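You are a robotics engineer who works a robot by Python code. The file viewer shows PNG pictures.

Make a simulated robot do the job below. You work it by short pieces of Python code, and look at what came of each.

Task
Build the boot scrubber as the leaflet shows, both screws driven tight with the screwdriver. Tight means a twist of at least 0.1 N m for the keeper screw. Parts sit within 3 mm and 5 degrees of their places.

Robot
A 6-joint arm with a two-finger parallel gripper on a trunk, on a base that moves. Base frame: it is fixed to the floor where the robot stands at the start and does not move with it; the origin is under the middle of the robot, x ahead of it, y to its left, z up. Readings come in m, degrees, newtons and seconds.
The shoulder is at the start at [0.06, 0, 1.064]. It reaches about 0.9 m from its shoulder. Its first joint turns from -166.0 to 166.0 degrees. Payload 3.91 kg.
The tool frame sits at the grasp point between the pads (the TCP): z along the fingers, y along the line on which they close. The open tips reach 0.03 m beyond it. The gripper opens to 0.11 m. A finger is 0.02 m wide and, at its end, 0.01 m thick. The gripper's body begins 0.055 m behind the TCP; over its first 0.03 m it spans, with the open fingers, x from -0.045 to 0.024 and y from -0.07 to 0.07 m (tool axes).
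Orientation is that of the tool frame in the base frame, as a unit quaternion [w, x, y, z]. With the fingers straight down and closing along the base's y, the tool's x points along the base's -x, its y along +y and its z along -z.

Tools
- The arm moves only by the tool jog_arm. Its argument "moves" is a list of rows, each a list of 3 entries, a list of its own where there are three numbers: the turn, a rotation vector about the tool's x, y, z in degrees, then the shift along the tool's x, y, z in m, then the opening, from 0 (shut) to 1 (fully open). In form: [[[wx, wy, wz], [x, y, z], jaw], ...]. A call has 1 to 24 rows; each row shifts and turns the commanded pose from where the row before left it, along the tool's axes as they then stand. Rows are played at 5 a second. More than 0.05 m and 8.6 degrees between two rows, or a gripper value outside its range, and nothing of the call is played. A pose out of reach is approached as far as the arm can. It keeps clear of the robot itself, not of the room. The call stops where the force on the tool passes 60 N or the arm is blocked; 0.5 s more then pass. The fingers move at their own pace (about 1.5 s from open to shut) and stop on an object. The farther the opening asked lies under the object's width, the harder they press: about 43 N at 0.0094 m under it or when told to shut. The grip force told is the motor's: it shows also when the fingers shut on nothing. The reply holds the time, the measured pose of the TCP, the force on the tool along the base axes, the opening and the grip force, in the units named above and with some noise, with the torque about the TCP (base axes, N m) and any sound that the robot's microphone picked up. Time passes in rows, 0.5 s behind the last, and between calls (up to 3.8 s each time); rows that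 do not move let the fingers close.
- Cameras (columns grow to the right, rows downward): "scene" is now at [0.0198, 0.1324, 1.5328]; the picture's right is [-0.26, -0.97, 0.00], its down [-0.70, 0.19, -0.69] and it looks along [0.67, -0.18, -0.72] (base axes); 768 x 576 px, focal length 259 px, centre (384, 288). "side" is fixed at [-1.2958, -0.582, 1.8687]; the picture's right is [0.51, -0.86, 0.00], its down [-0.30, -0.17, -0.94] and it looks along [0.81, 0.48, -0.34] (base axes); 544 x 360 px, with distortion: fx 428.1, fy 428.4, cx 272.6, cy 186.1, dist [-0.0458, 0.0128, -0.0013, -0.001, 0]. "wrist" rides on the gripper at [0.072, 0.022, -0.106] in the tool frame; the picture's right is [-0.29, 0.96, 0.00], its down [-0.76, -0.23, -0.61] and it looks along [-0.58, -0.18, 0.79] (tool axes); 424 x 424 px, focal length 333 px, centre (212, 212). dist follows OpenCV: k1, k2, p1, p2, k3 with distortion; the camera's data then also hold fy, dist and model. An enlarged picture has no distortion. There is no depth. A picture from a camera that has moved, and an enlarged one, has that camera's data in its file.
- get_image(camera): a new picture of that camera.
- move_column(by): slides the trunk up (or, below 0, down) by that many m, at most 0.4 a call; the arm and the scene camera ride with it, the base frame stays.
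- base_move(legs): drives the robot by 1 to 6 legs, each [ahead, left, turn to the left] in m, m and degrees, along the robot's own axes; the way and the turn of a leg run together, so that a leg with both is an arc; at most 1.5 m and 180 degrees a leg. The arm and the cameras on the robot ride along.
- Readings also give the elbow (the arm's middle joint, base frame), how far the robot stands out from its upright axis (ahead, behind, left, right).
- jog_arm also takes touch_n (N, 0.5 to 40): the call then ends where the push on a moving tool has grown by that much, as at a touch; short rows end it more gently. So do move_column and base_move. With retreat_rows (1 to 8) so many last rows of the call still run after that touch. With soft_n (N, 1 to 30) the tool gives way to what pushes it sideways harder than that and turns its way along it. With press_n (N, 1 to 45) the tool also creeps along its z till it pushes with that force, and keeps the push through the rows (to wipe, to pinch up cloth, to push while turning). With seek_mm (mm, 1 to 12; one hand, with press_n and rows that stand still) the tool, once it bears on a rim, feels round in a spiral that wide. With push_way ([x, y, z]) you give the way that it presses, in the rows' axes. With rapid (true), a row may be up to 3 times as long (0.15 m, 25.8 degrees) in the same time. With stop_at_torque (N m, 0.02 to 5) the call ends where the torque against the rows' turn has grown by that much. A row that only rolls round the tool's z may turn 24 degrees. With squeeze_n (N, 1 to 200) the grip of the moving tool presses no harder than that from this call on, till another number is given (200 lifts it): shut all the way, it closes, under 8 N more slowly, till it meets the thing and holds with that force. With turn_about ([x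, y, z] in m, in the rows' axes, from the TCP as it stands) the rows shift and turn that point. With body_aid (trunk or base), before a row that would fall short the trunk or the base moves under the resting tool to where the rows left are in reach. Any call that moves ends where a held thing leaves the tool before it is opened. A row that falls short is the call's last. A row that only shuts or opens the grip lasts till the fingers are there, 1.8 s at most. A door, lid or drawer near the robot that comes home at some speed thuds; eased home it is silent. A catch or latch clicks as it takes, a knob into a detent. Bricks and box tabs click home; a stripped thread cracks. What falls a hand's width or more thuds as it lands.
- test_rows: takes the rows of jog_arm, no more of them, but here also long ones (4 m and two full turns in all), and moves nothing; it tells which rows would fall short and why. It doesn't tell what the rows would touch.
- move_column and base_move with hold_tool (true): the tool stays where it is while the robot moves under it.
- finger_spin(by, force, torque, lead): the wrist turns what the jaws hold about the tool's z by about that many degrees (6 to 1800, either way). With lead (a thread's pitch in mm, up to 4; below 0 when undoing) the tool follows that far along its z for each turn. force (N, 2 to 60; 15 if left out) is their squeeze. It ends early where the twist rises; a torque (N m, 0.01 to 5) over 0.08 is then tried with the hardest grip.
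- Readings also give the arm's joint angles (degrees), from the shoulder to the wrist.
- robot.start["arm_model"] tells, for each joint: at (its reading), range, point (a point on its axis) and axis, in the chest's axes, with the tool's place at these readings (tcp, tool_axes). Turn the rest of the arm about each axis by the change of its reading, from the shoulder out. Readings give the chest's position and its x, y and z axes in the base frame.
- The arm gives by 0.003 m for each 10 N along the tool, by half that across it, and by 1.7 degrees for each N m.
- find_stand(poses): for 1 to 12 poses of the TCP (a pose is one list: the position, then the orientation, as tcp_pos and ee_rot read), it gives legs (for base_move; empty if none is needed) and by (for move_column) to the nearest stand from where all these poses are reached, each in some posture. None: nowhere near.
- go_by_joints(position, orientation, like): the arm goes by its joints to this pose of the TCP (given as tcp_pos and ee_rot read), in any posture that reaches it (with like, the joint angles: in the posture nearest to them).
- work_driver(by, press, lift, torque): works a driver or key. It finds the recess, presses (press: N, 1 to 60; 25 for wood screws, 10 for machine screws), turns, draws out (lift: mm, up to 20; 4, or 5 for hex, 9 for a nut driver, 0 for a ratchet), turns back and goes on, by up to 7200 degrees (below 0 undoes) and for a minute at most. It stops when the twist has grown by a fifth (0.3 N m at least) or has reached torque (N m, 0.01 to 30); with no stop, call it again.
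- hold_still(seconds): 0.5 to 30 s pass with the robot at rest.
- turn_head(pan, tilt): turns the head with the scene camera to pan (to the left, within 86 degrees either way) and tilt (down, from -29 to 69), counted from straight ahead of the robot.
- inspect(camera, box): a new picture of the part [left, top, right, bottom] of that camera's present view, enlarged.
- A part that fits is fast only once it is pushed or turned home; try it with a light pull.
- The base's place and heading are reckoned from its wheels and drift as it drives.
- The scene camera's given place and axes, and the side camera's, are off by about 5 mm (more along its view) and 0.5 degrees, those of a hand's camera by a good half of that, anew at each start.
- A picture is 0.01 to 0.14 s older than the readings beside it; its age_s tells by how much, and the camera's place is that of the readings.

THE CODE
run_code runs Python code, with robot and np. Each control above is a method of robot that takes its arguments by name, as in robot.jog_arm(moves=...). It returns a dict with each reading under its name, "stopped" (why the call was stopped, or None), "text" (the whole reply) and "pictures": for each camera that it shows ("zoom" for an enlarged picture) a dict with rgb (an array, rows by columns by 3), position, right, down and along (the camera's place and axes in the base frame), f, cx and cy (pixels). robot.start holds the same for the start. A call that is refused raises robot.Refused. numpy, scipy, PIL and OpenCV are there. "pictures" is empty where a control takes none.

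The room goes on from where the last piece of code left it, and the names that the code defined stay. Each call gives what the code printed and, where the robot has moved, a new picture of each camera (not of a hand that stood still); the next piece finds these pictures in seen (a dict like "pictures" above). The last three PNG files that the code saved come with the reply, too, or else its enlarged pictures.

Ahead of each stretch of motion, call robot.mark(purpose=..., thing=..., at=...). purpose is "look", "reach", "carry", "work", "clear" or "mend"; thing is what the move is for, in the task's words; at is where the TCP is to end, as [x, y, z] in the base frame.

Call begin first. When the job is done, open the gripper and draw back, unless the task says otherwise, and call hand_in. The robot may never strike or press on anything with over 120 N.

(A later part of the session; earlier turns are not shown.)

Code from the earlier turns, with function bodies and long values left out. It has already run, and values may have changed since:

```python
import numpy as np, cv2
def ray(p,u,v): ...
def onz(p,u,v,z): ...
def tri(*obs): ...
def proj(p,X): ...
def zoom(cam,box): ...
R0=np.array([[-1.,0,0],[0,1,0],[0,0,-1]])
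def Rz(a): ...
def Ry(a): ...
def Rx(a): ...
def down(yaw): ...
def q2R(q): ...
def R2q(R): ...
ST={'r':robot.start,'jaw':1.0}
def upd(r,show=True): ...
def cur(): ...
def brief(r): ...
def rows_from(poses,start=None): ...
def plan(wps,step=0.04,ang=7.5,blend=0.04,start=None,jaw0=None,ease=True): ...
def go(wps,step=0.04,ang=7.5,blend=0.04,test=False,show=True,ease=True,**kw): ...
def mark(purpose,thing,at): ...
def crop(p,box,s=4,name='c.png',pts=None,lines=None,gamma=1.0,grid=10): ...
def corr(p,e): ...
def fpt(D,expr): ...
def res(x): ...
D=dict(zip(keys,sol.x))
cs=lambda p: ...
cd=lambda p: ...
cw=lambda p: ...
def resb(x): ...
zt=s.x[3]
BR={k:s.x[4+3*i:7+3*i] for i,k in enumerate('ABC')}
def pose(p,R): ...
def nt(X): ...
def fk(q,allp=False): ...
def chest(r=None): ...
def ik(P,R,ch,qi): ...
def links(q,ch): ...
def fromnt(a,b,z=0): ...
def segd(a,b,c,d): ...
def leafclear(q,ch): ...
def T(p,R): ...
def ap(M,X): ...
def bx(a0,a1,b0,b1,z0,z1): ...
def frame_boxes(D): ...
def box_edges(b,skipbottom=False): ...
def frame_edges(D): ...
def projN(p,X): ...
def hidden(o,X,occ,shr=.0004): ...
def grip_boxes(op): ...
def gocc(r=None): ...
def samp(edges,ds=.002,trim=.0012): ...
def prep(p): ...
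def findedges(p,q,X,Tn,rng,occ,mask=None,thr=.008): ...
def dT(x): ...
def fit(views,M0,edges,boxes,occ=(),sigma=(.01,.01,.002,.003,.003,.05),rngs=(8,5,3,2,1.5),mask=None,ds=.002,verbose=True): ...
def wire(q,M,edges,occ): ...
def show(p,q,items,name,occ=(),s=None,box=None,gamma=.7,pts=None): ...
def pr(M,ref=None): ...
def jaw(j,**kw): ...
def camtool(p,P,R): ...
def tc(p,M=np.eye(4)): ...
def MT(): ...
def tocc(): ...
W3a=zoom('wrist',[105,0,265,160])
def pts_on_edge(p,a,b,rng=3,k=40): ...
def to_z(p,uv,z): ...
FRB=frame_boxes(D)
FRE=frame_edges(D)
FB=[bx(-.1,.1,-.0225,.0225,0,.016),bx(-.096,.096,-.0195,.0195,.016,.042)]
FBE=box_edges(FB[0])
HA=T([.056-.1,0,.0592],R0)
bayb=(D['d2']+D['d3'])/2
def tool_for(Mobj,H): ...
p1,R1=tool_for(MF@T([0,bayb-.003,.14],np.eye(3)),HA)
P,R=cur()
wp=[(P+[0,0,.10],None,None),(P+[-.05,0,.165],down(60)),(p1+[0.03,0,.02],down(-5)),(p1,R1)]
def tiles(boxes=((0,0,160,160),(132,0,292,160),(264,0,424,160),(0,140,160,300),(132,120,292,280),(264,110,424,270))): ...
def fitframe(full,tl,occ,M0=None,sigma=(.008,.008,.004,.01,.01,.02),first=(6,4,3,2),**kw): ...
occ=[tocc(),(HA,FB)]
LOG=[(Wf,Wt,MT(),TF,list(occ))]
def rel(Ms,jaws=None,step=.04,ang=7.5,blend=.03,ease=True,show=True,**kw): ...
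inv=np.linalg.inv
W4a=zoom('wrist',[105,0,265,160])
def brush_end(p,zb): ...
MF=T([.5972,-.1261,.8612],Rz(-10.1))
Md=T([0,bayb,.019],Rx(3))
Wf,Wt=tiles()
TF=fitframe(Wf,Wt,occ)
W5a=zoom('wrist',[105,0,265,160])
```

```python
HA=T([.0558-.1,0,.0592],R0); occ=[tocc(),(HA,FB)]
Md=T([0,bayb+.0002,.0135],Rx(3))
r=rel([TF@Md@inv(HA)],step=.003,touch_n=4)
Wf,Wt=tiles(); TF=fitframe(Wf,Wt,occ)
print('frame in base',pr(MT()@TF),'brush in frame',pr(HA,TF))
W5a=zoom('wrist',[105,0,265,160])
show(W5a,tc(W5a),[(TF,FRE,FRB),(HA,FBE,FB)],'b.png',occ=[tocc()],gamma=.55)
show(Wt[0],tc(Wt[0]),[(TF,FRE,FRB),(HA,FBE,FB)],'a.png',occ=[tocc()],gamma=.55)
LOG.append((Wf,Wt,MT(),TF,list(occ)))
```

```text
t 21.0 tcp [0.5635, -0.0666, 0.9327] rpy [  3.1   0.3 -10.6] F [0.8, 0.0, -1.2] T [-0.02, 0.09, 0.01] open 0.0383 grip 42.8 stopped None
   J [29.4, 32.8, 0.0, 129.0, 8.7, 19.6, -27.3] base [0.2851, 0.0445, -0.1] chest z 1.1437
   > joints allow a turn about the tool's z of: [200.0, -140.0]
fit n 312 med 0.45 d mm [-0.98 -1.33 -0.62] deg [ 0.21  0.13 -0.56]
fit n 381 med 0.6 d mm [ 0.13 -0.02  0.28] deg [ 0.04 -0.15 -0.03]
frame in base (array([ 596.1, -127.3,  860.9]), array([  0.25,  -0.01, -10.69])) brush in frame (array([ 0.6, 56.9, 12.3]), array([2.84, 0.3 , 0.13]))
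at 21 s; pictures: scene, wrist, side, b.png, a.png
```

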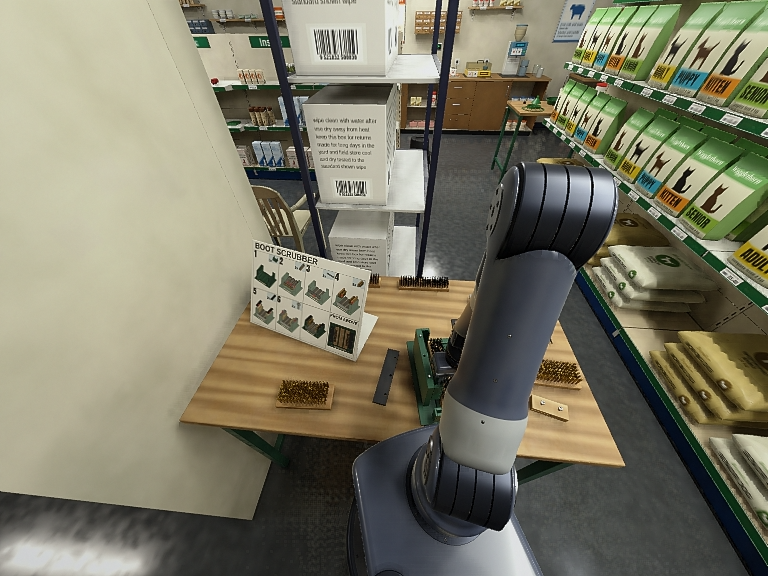

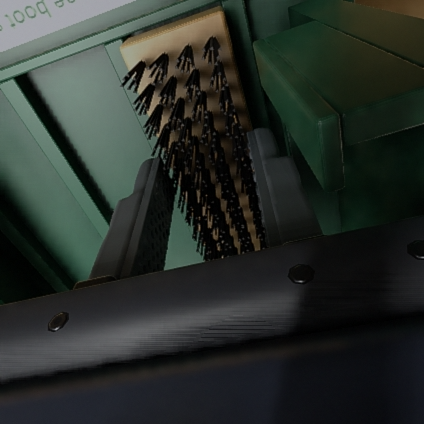

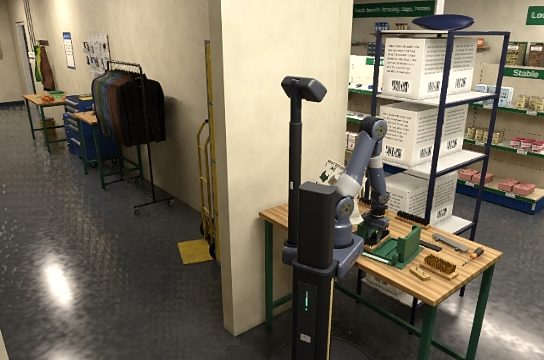

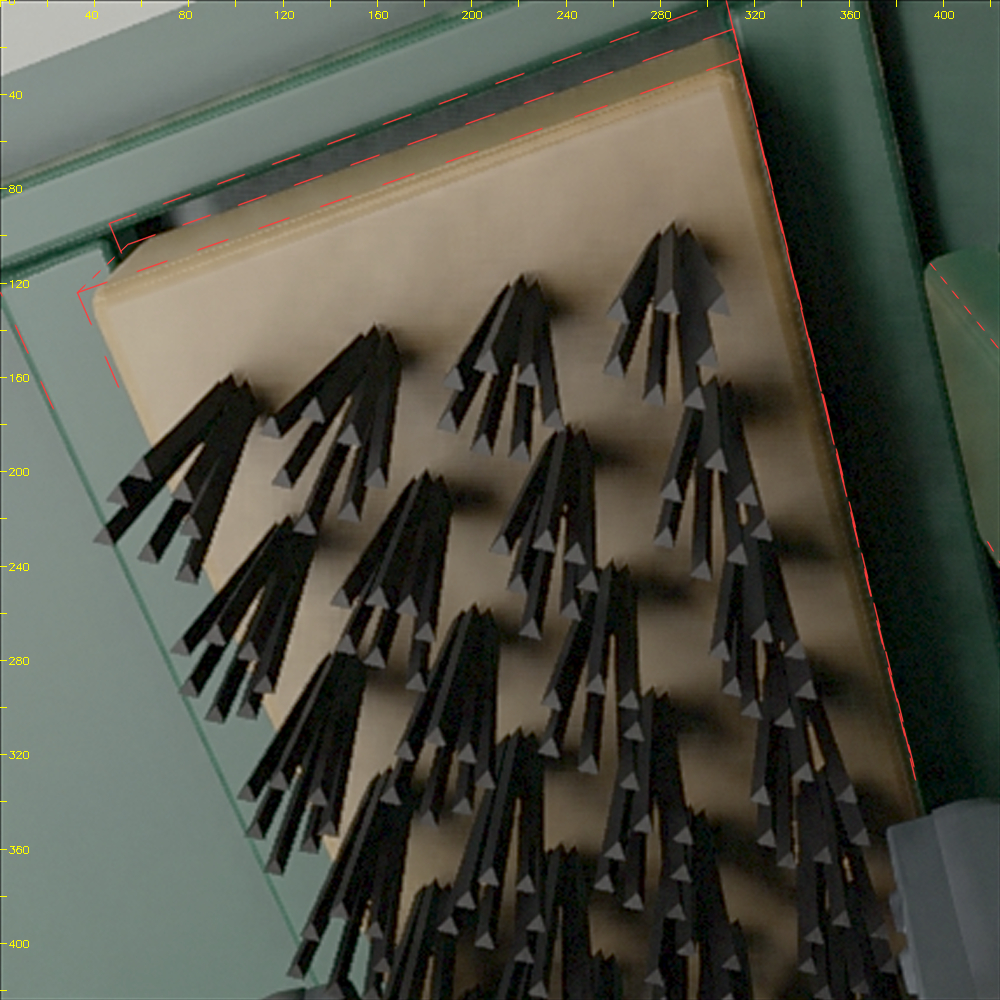

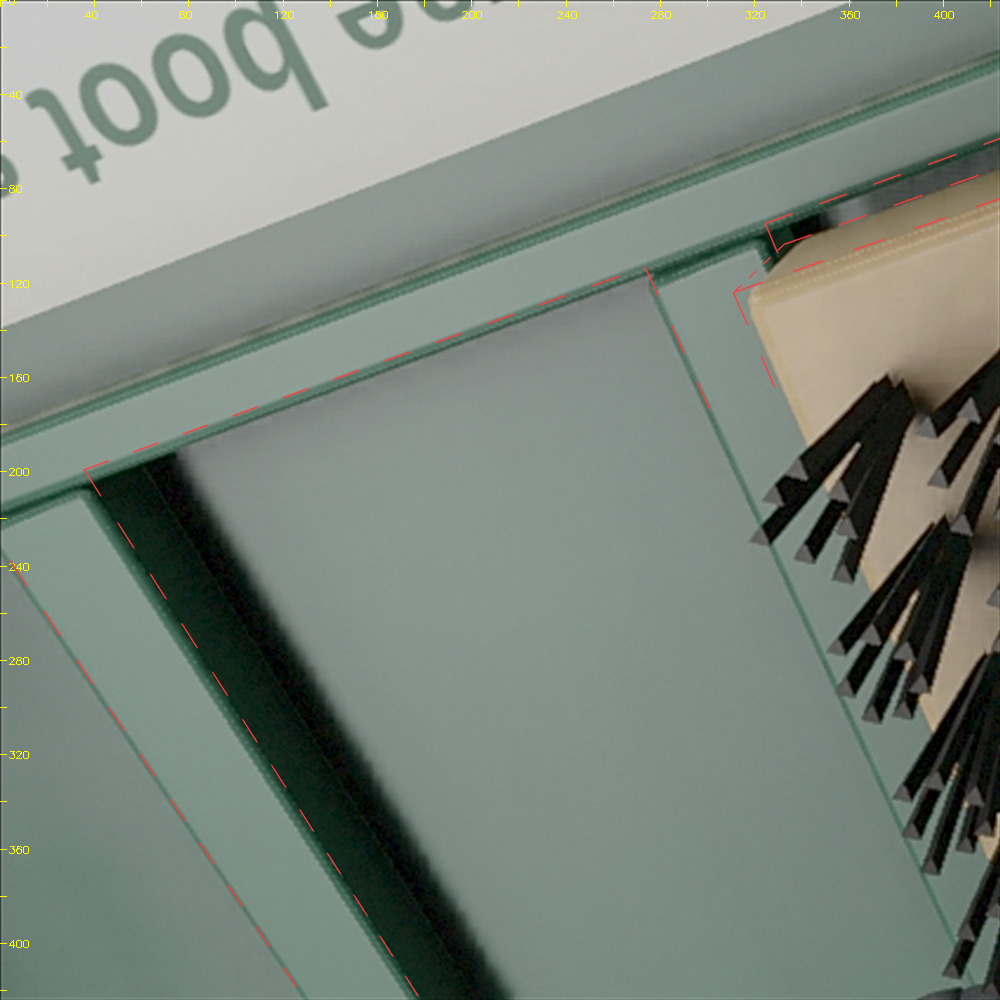

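```python
Mc=inv(TF)@HA
M1=T([-.0002,-.0005,-.002],np.eye(3))@Mc; M2=T([-.0002,-.0004,-.0115],np.eye(3))@Mc
r=rel([TF@M1@inv(HA),TF@M2@inv(HA)],step=.002,blend=0,ease=False,touch_n=3)
Wf,Wt=tiles(); TF=fitframe(Wf,Wt,occ)
print('frame in base',pr(MT()@TF),'brush in frame',pr(HA,TF))
W5a=zoom('wrist',[105,0,265,160]);brush_end(W5a,.0592)
show(W5a,tc(W5a),[(TF,FRE,FRB),(HA,FBE,FB)],'b.png',occ=[tocc()],gamma=.55);
```

```text
t 21.9 tcp [0.5638, -0.0665, 0.9324] rpy [  3.1   0.2 -10.6] F [-0.7, -0.9, -0.6] T [0.0, 0.05, -0.08] open 0.0383 grip 43.1 stopped stopped in row 2: the force on the tool changed by as much as was asked; the commanded pose now lies on the row's line, as far along as the tool got
   J [29.4, 32.9, 0.0, 129.0, 8.8, 19.4, -27.3] base [0.2851, 0.0445, -0.1] chest z 1.1437
   > joints allow a turn about the tool's z of: [200.0, -140.0]
   > stopped in row 2: the force on the tool changed by as much as was asked; the commanded pose now lies on the row's line, as far along as the tool got
fit n 311 med 0.42 d mm [-1.   -1.22 -0.29] deg [ 0.33  0.03 -0.59]
fit n 385 med 0.57 d mm [ 0.19 -0.04  0.29] deg [ 0.06 -0.2  -0.03]
frame in base (array([ 596.2, -127.2,  861.2]), array([  0.39,  -0.16, -10.72])) brush in frame (array([ 0.9, 57. , 11.6]), array([2.71, 0.34, 0.16]))
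R [0.053  0.0225 0.0442] [0.0057 0.0225 0.0442] N [ 0.0557 -0.0185  0.0584] [0.0558 0.0198 0.0584] L [ 0.0538 -0.0223  0.044 ] [ 0.0466 -0.0223  0.044 ]
at 22 s; pictures: scene, wrist, side, b.png
```

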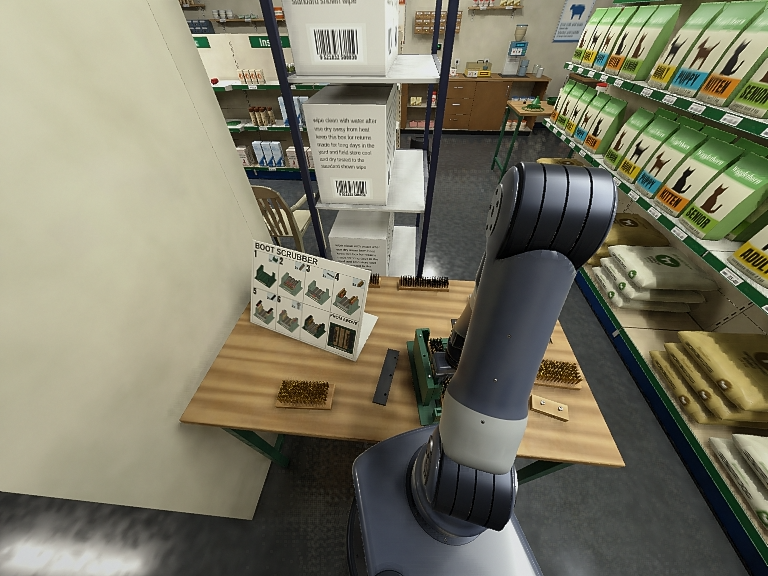

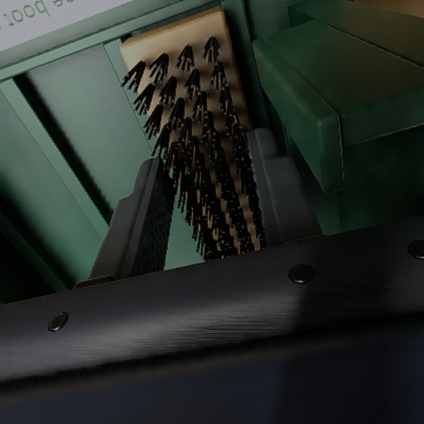

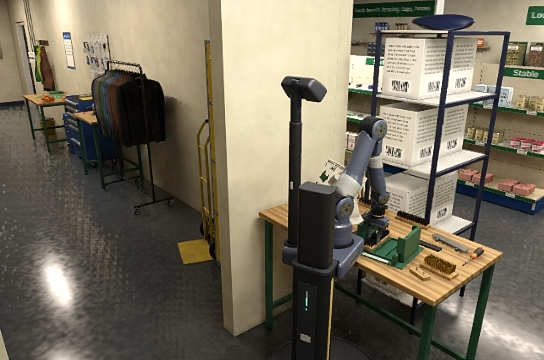

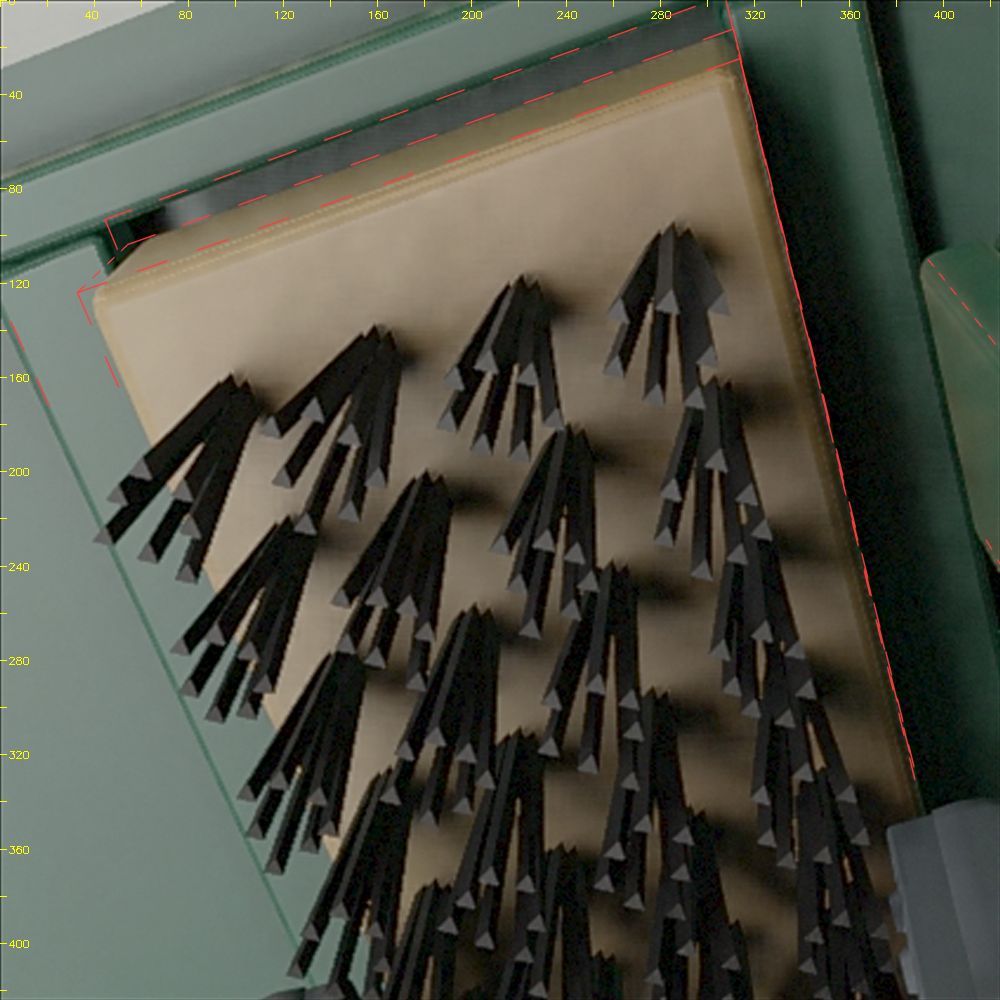

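```python
Za=zoom('scene',[405,325,477,397]); Zb=zoom('side',[352,190,422,260])
M=MT()
GB=[bx(-.024,.024,-.055,.055,-.07,-.055)]
show(Za,cs(Za),[],'a.png',gamma=.55); show(Zb,cd(Zb),[],'b.png',gamma=.55);
```

```text
at 22 s; pictures: a.png, b.png
```

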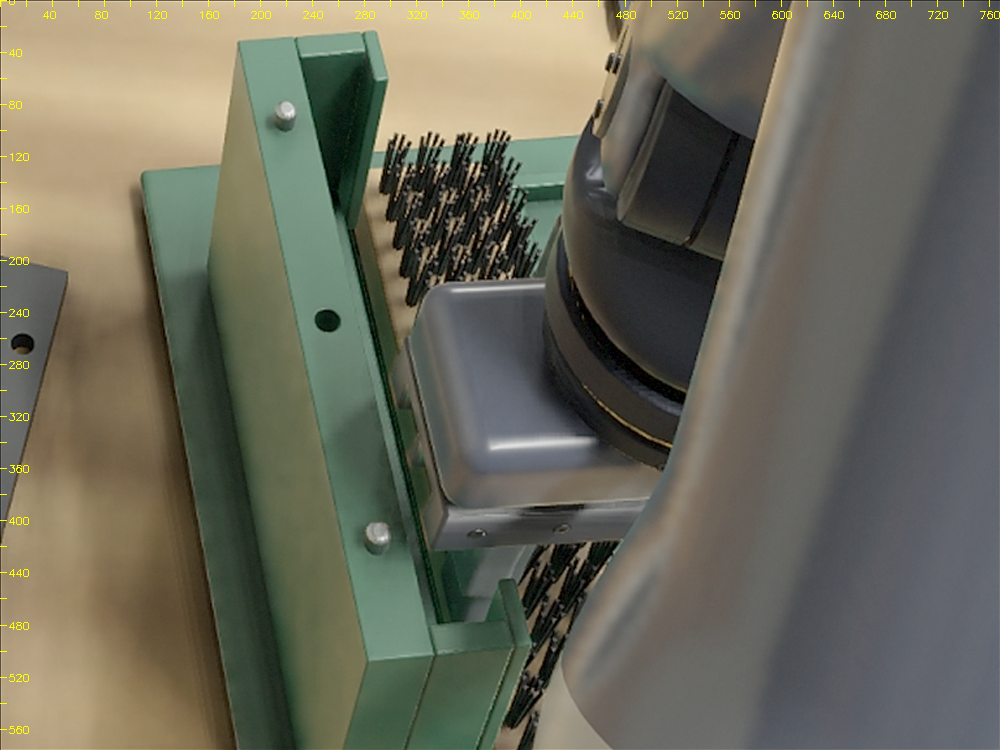

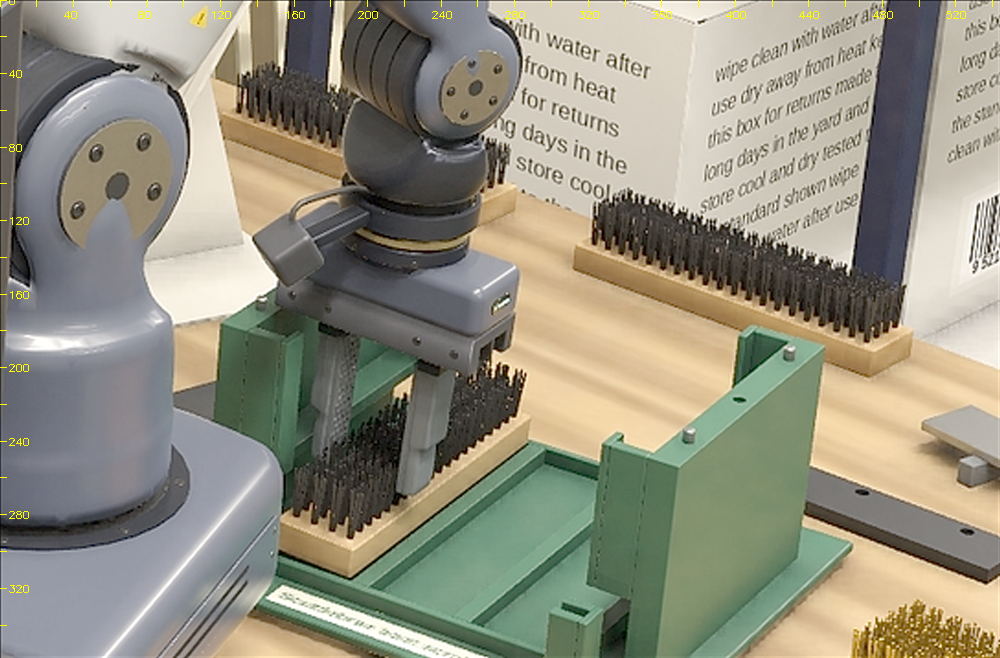

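```python
MFs=T([D['cx'],D['cy'],D['z0']],Rz(D['yaw']))
Mb=inv(TF)@HA
gb=(MFs@inv(TF),grip_boxes(.038))
m=fit([(Zb,cd(Zb))],MFs,FRE,FRB,occ=[(MFs@Mb,FB),gb],mask=lambda uv:(uv[:,0]>160)|((uv[:,0]>112)&(uv[:,1]<240)),sigma=(.003,.003,.003,.002,.002,.005),rngs=(3,2,1.5))
show(Zb,cd(Zb),[(m,FRE,FRB),(m@Mb,FBE,FB)],'b.png',box=(140,190,340,340),s=6,gamma=.6)
crop(Zb,(140,190,340,340),6,'a.png',gamma=.6);
```

```text
fit n 1140 med 0.18 d mm [ 2.88  1.11 -0.31] deg [ 0.24 -0.03 -0.14]
at 22 s; pictures: b.png, a.png
```

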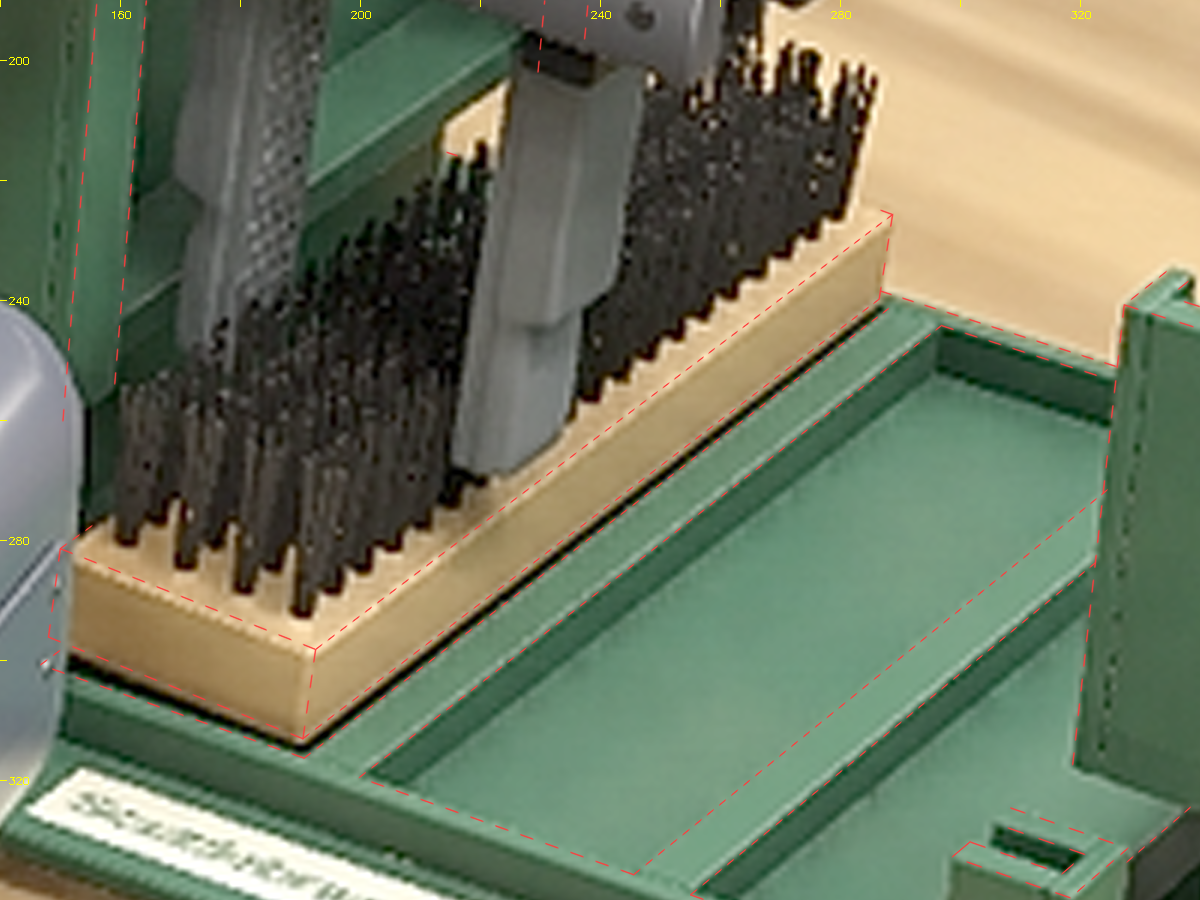

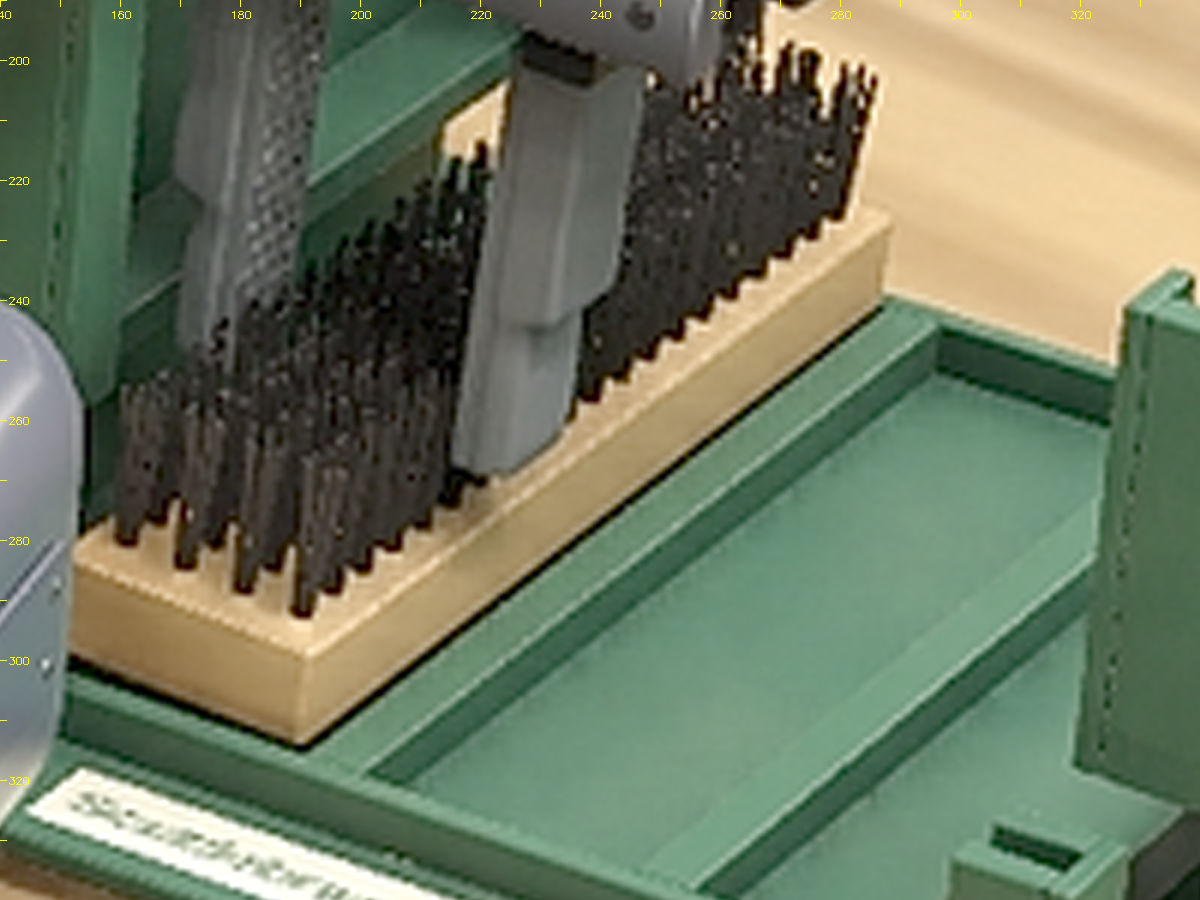

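```python
Mc=inv(TF)@HA
M1=T([-.0010,-.0007,.0002],np.eye(3))@Mc; M2=T([-.0010,-.0007,-.0095],np.eye(3))@Mc
rows=rows_from([( (TF@M@inv(HA))[:3,3],(TF@M@inv(HA))[:3,:3],ST['jaw']) for M in [M1,M1]+[T([-.001,-.0007,-z],np.eye(3))@Mc for z in (.001,.003,.005,.007,.009,.010)]],(np.zeros(3),np.eye(3)))
r=upd(robot.jog_arm(moves=rows,touch_n=4))
Wf,Wt=tiles(); TF=fitframe(Wf,Wt,occ)
print('frame in base',pr(MT()@TF),'brush in frame',pr(HA,TF))
W5a=zoom('wrist',[105,0,265,160]);brush_end(W5a,.0592)
show(W5a,tc(W5a),[(TF,FRE,FRB),(HA,FBE,FB)],'b.png',occ=[tocc()],gamma=.55)
Zb=zoom('side',[352,190,422,260]);crop(Zb,(140,190,340,340),5,'a.png',gamma=.6);
```

```text
t 24.3 tcp [0.5624, -0.0661, 0.923] rpy [  3.1   0.3 -10.6] F [0.3, -0.4, -1.2] T [0.01, 0.09, 0.0] open 0.0383 grip 42.5 stopped stopped in row 8: the force on the tool changed by as much as was asked; the commanded pose now lies on the row's line, as far along as the tool got
   J [29.5, 34.9, 0.0, 128.9, 9.6, 17.6, -28.3] base [0.2851, 0.0445, -0.1] chest z 1.1437
   > joints allow a turn about the tool's z of: [200.0, -140.0]
   > stopped in row 8: the force on the tool changed by as much as was asked; the commanded pose now lies on the row's line, as far along as the tool got
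fit n 338 med 0.43 d mm [-2.01 -0.84 -1.64] deg [ 0.06  0.27 -0.46]
fit n 439 med 0.32 d mm [-0.06 -0.11 -0.39] deg [-0.17  0.21  0.09]
frame in base (array([ 595. , -126.7,  859.2]), array([ -0.11,   0.48, -10.47])) brush in frame (array([ 0.8, 56.7,  4.6]), array([ 3.19, -0.2 , -0.09]))
R [0.053  0.0229 0.0442] [0.0057 0.0231 0.0442] N [ 0.0566 -0.0184  0.0584] [0.0557 0.0198 0.0584] L [ 0.0538 -0.0223  0.044 ] [ 0.0466 -0.0223  0.044 ]
at 24 s; pictures: scene, wrist, side, b.png, a.png
```

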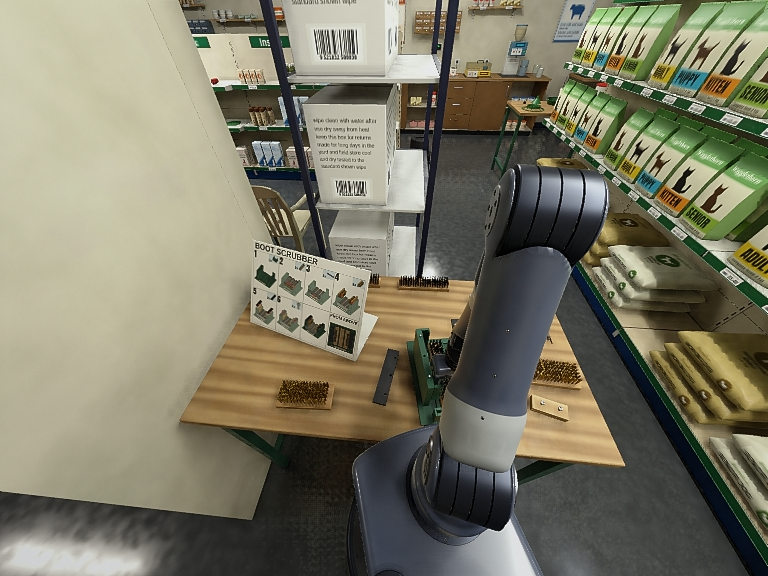

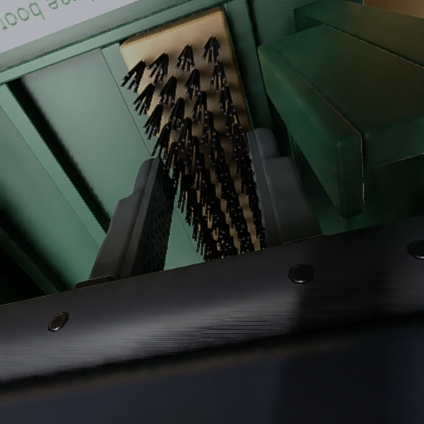

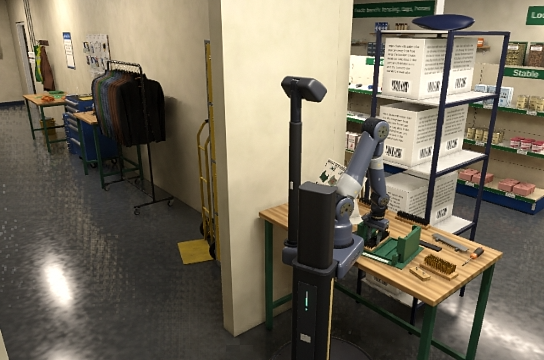

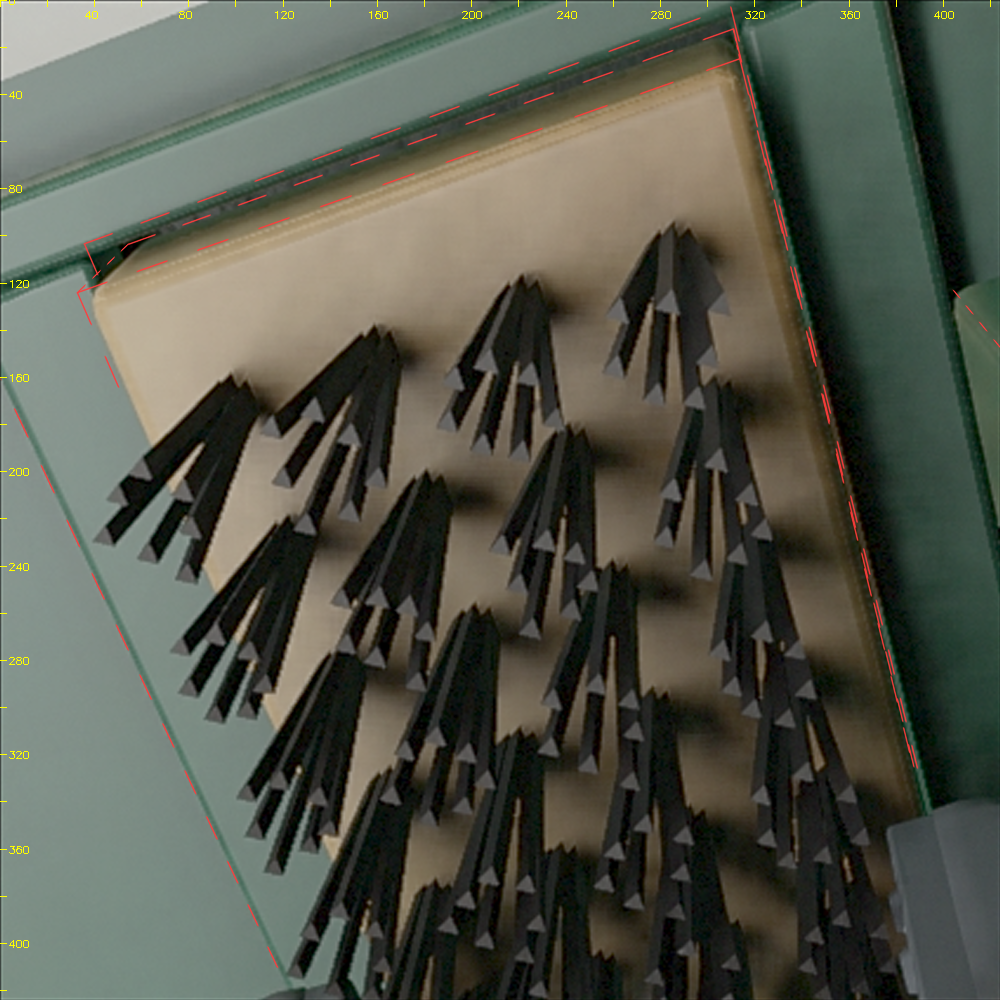

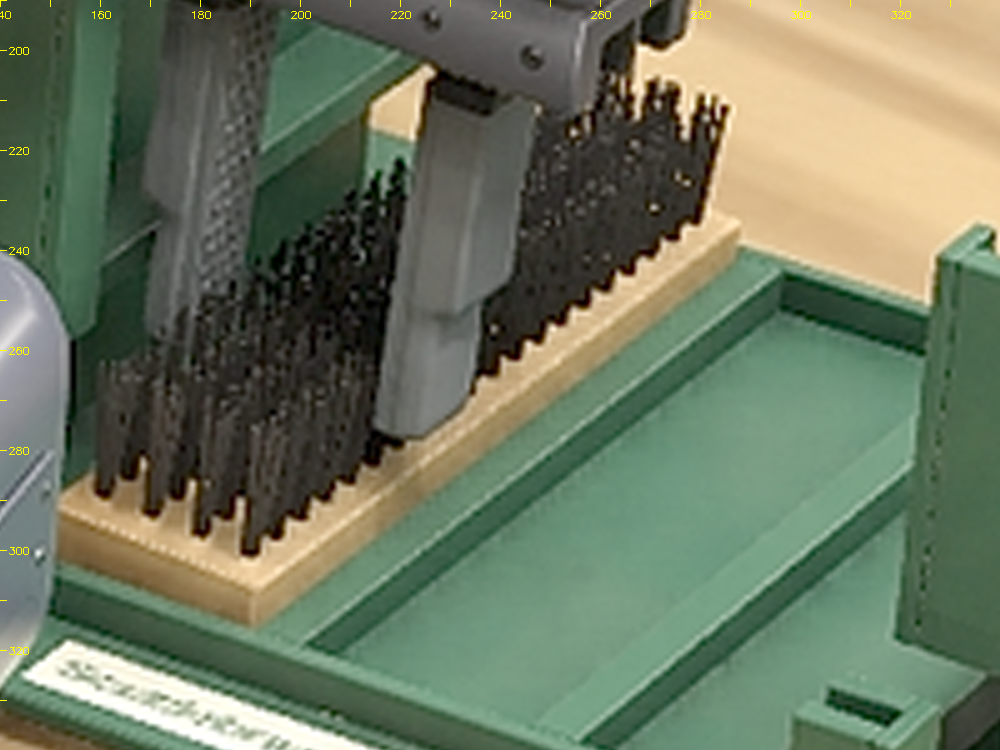

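```python
P,R=cur()
mark('clear','floor brush 1',P-R[:,2]*.12)
r=jaw(0.41)
MB=T([BR['B'][0]+.006,BR['B'][1],zt],Rz(BR['B'][2]+90)); g=ap(MB,[-.044,0,0]); yawB=BR['B'][2]+90
r=go([(P-R[:,2]*.07,None,.41)],ease=False,step=.025,show=False)
if not r['stopped']:
    mark('reach','floor brush 2',[g[0],g[1],.912])
    r=go([(P-R[:,2]*.14,down(-8),.45),([g[0]-.03,g[1],1.04],down(yawB-5),.62),([g[0],g[1],.96],down(yawB),.62)],blend=.05)
```

```text
t 24.8 tcp [0.5629, -0.0664, 0.9228] rpy [  3.6   0.1 -10.4] F [0.1, 0.6, 0.3] T [0.01, -0.01, 0.03] open 0.0451 grip 0.1 stopped None
   J [29.9, 35.1, 0.0, 128.7, 10.9, 17.8, -30.0] base [0.2851, 0.0445, -0.1] chest z 1.1437
   > mean force: [-0.23, 0.06, -0.34]
   > joints allow a turn about the tool's z of: [200.0, -140.0]
t 30.4 tcp [0.9628, -0.2063, 0.9613] rpy [ 0.1  0.1 71. ] F [0.0, 0.0, 1.1] T [0.0, 0.0, 0.01] open 0.0678 grip 0.1 stopped None
   J [21.9, 74.6, 0.0, 27.9, -0.1, 77.6, -93.2] base [0.2851, 0.0445, -0.1] chest z 1.1434
   > joints allow a turn about the tool's z of: [260.0, -80.0]
at 30 s; pictures: scene, wrist, side
```

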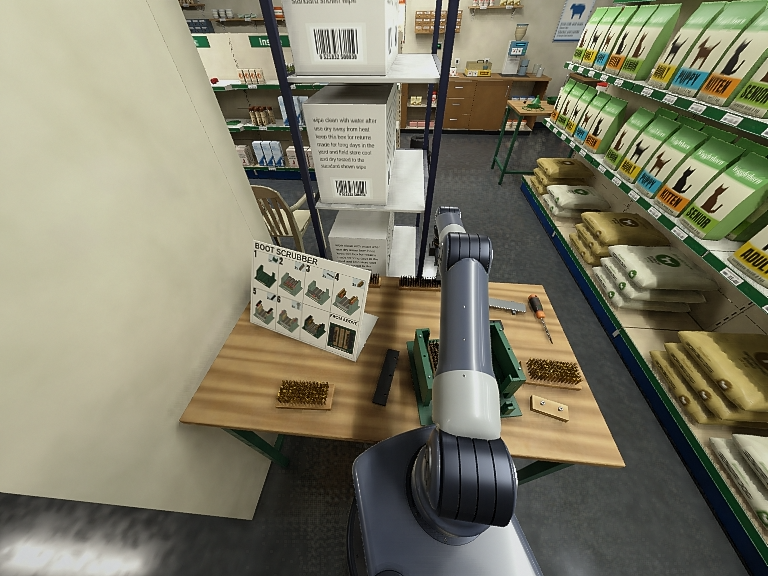

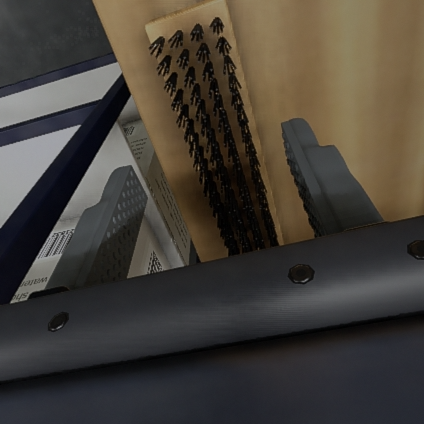

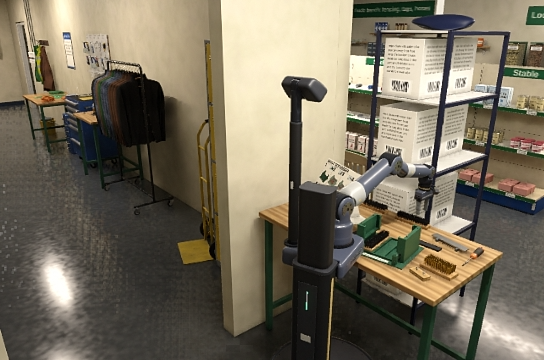

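```python
Wa_=zoom('wrist',[125,0,285,160]); Wb_=zoom('wrist',[160,110,320,270])
HB=inv(MT())@MB
show(Wa_,tc(Wa_),[(HB,FBE,FB[:1])],'a.png',occ=[tocc()]);show(Wb_,tc(Wb_),[(HB,FBE,FB[:1])],'b.png',occ=[tocc()])
Zb=zoom('side',[352,190,422,260]);crop(Zb,(100,150,400,350),3.3,'c.png',gamma=.6);print(pr(HB))
```

```text
(array([-44.8,   3.9, 108.3]), array([179.93,   0.09, 179.87]))
at 30 s; pictures: a.png, b.png, c.png
```

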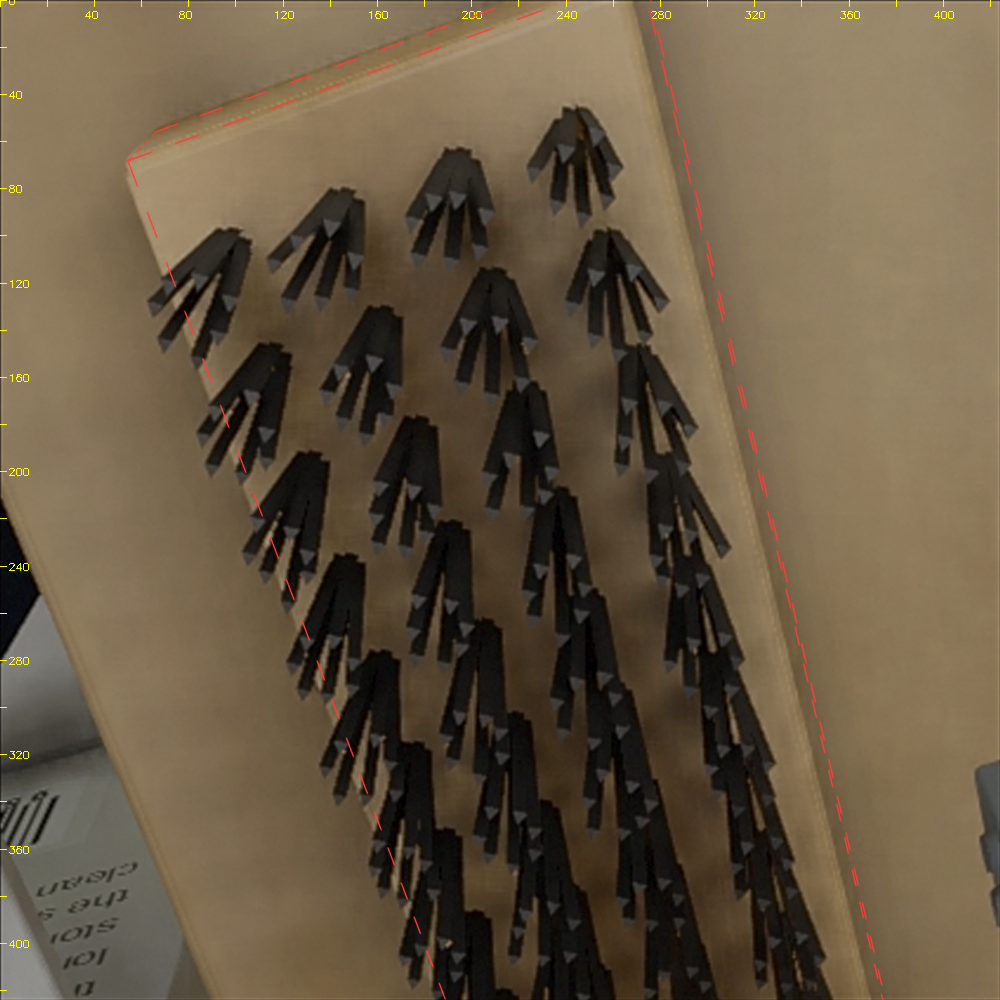

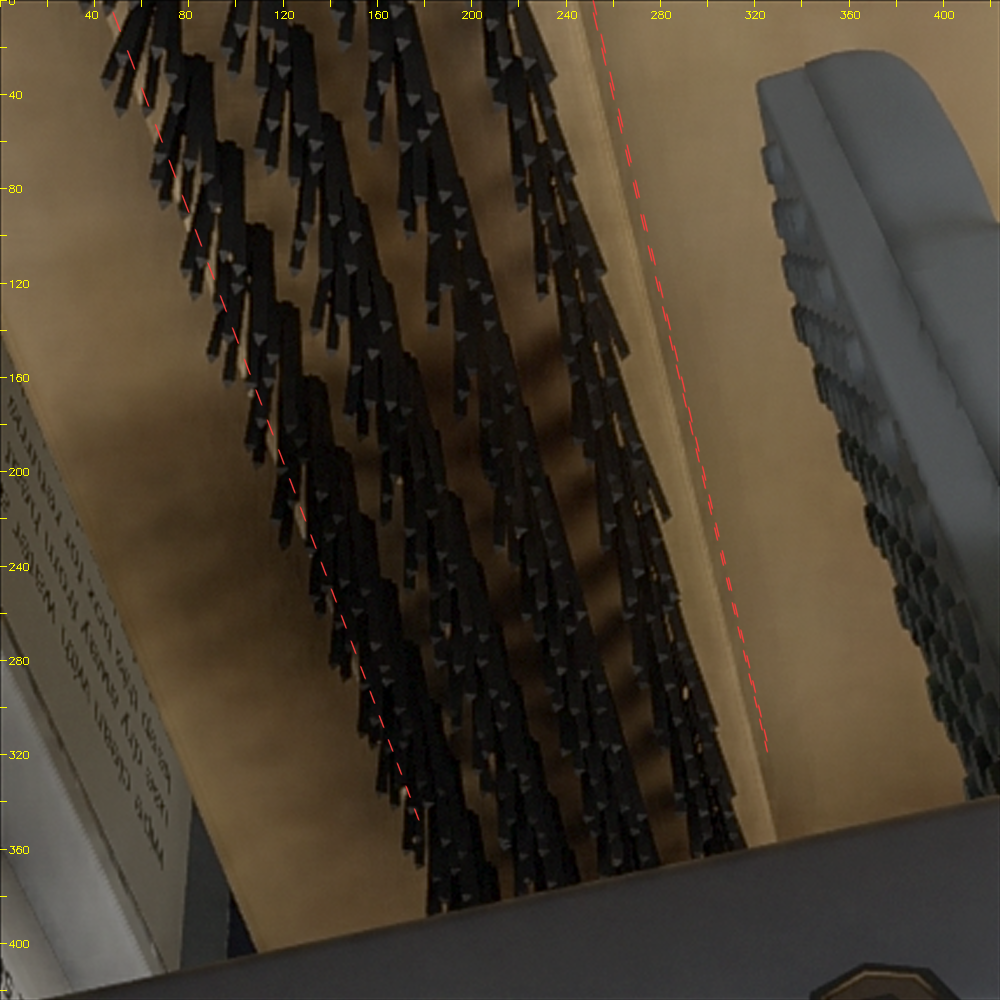

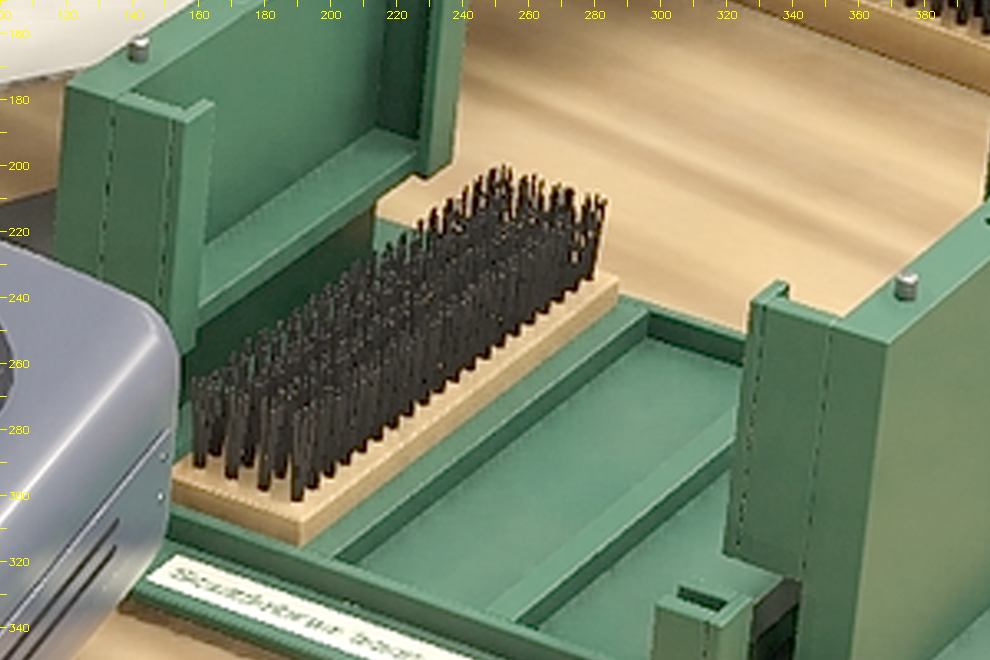

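```python
r=rel([T([0,.003,.02],np.eye(3)),T([0,.003,.049],np.eye(3))],jaws=[.6,.56],step=.02,blend=.01)
r=jaw(0.22)
W3a=zoom('wrist',[105,0,265,160]); P,R=cur(); print(P[2]-zt)
brush_end(W3a,.0595); crop(W3a,(0,0,424,424),2,'a.png',gamma=.7,grid=20)
if 0.036<r['opening']<0.041:
    MF=T([.5962,-.1269,.8605],Rz(-10.5))
    HB=T([.0558-.1,0,.0595],R0)
    p1,R1=tool_for(MF@T([0,-bayb+.003,.14],np.eye(3)),HB)
    wp=[(P+[-.005,0,.07],None,None),(P+[-.09,0,.16],down(55)),(p1+[0.03,0,.02],down(-5)),(p1,R1)]
    mark('carry','floor brush 2',tool_for(MF@T([0,-bayb,0],np.eye(3)),HB)[0])
    r=go(wp,blend=.05)
```

```text
t 31.9 tcp [0.96, -0.2026, 0.9112] rpy [ 0.   0.3 71. ] F [-0.5, -0.1, -0.2] T [-0.02, 0.02, 0.04] open 0.0623 grip 0.0 stopped None
   J [21.8, 78.0, 0.0, 29.9, -0.1, 72.1, -93.0] base [0.2851, 0.0445, -0.1] chest z 1.1434
   > joints allow a turn about the tool's z of: [260.0, -80.0]
t 32.6 tcp [0.9599, -0.2026, 0.9115] rpy [ 0.   0.3 71. ] F [-0.1, -0.5, 0.0] T [0.02, 0.0, 0.02] open 0.0381 grip 43.1 stopped None
   J [21.8, 78.0, 0.0, 29.8, -0.2, 72.2, -93.0] base [0.2851, 0.0445, -0.1] chest z 1.1434
   > mean force: [0.06, 0.17, 0.18]
   > joints allow a turn about the tool's z of: [260.0, -80.0]
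0.05859307821530091
R [0.053  0.0227 0.0445] [0.0056 0.0224 0.0445] N [ 0.0553 -0.0186  0.0587] [0.0549 0.0199 0.0587] L [ 0.0538 -0.022   0.0443] [ 0.0466 -0.022   0.0443]
t 36.8 tcp [0.542, -0.1711, 1.0575] rpy [  0.1   0.2 -10.7] F [0.2, -0.1, -1.5] T [0.01, 0.06, 0.0] open 0.038 grip 42.5 stopped None
   J [47.8, 13.7, 0.0, 116.9, 0.1, 49.5, -37.5] base [0.2851, 0.0445, -0.1] chest z 1.1431
   > joints allow a turn about the tool's z of: [210.0, -130.0]
at 37 s; pictures: scene, wrist, side, a.png
```

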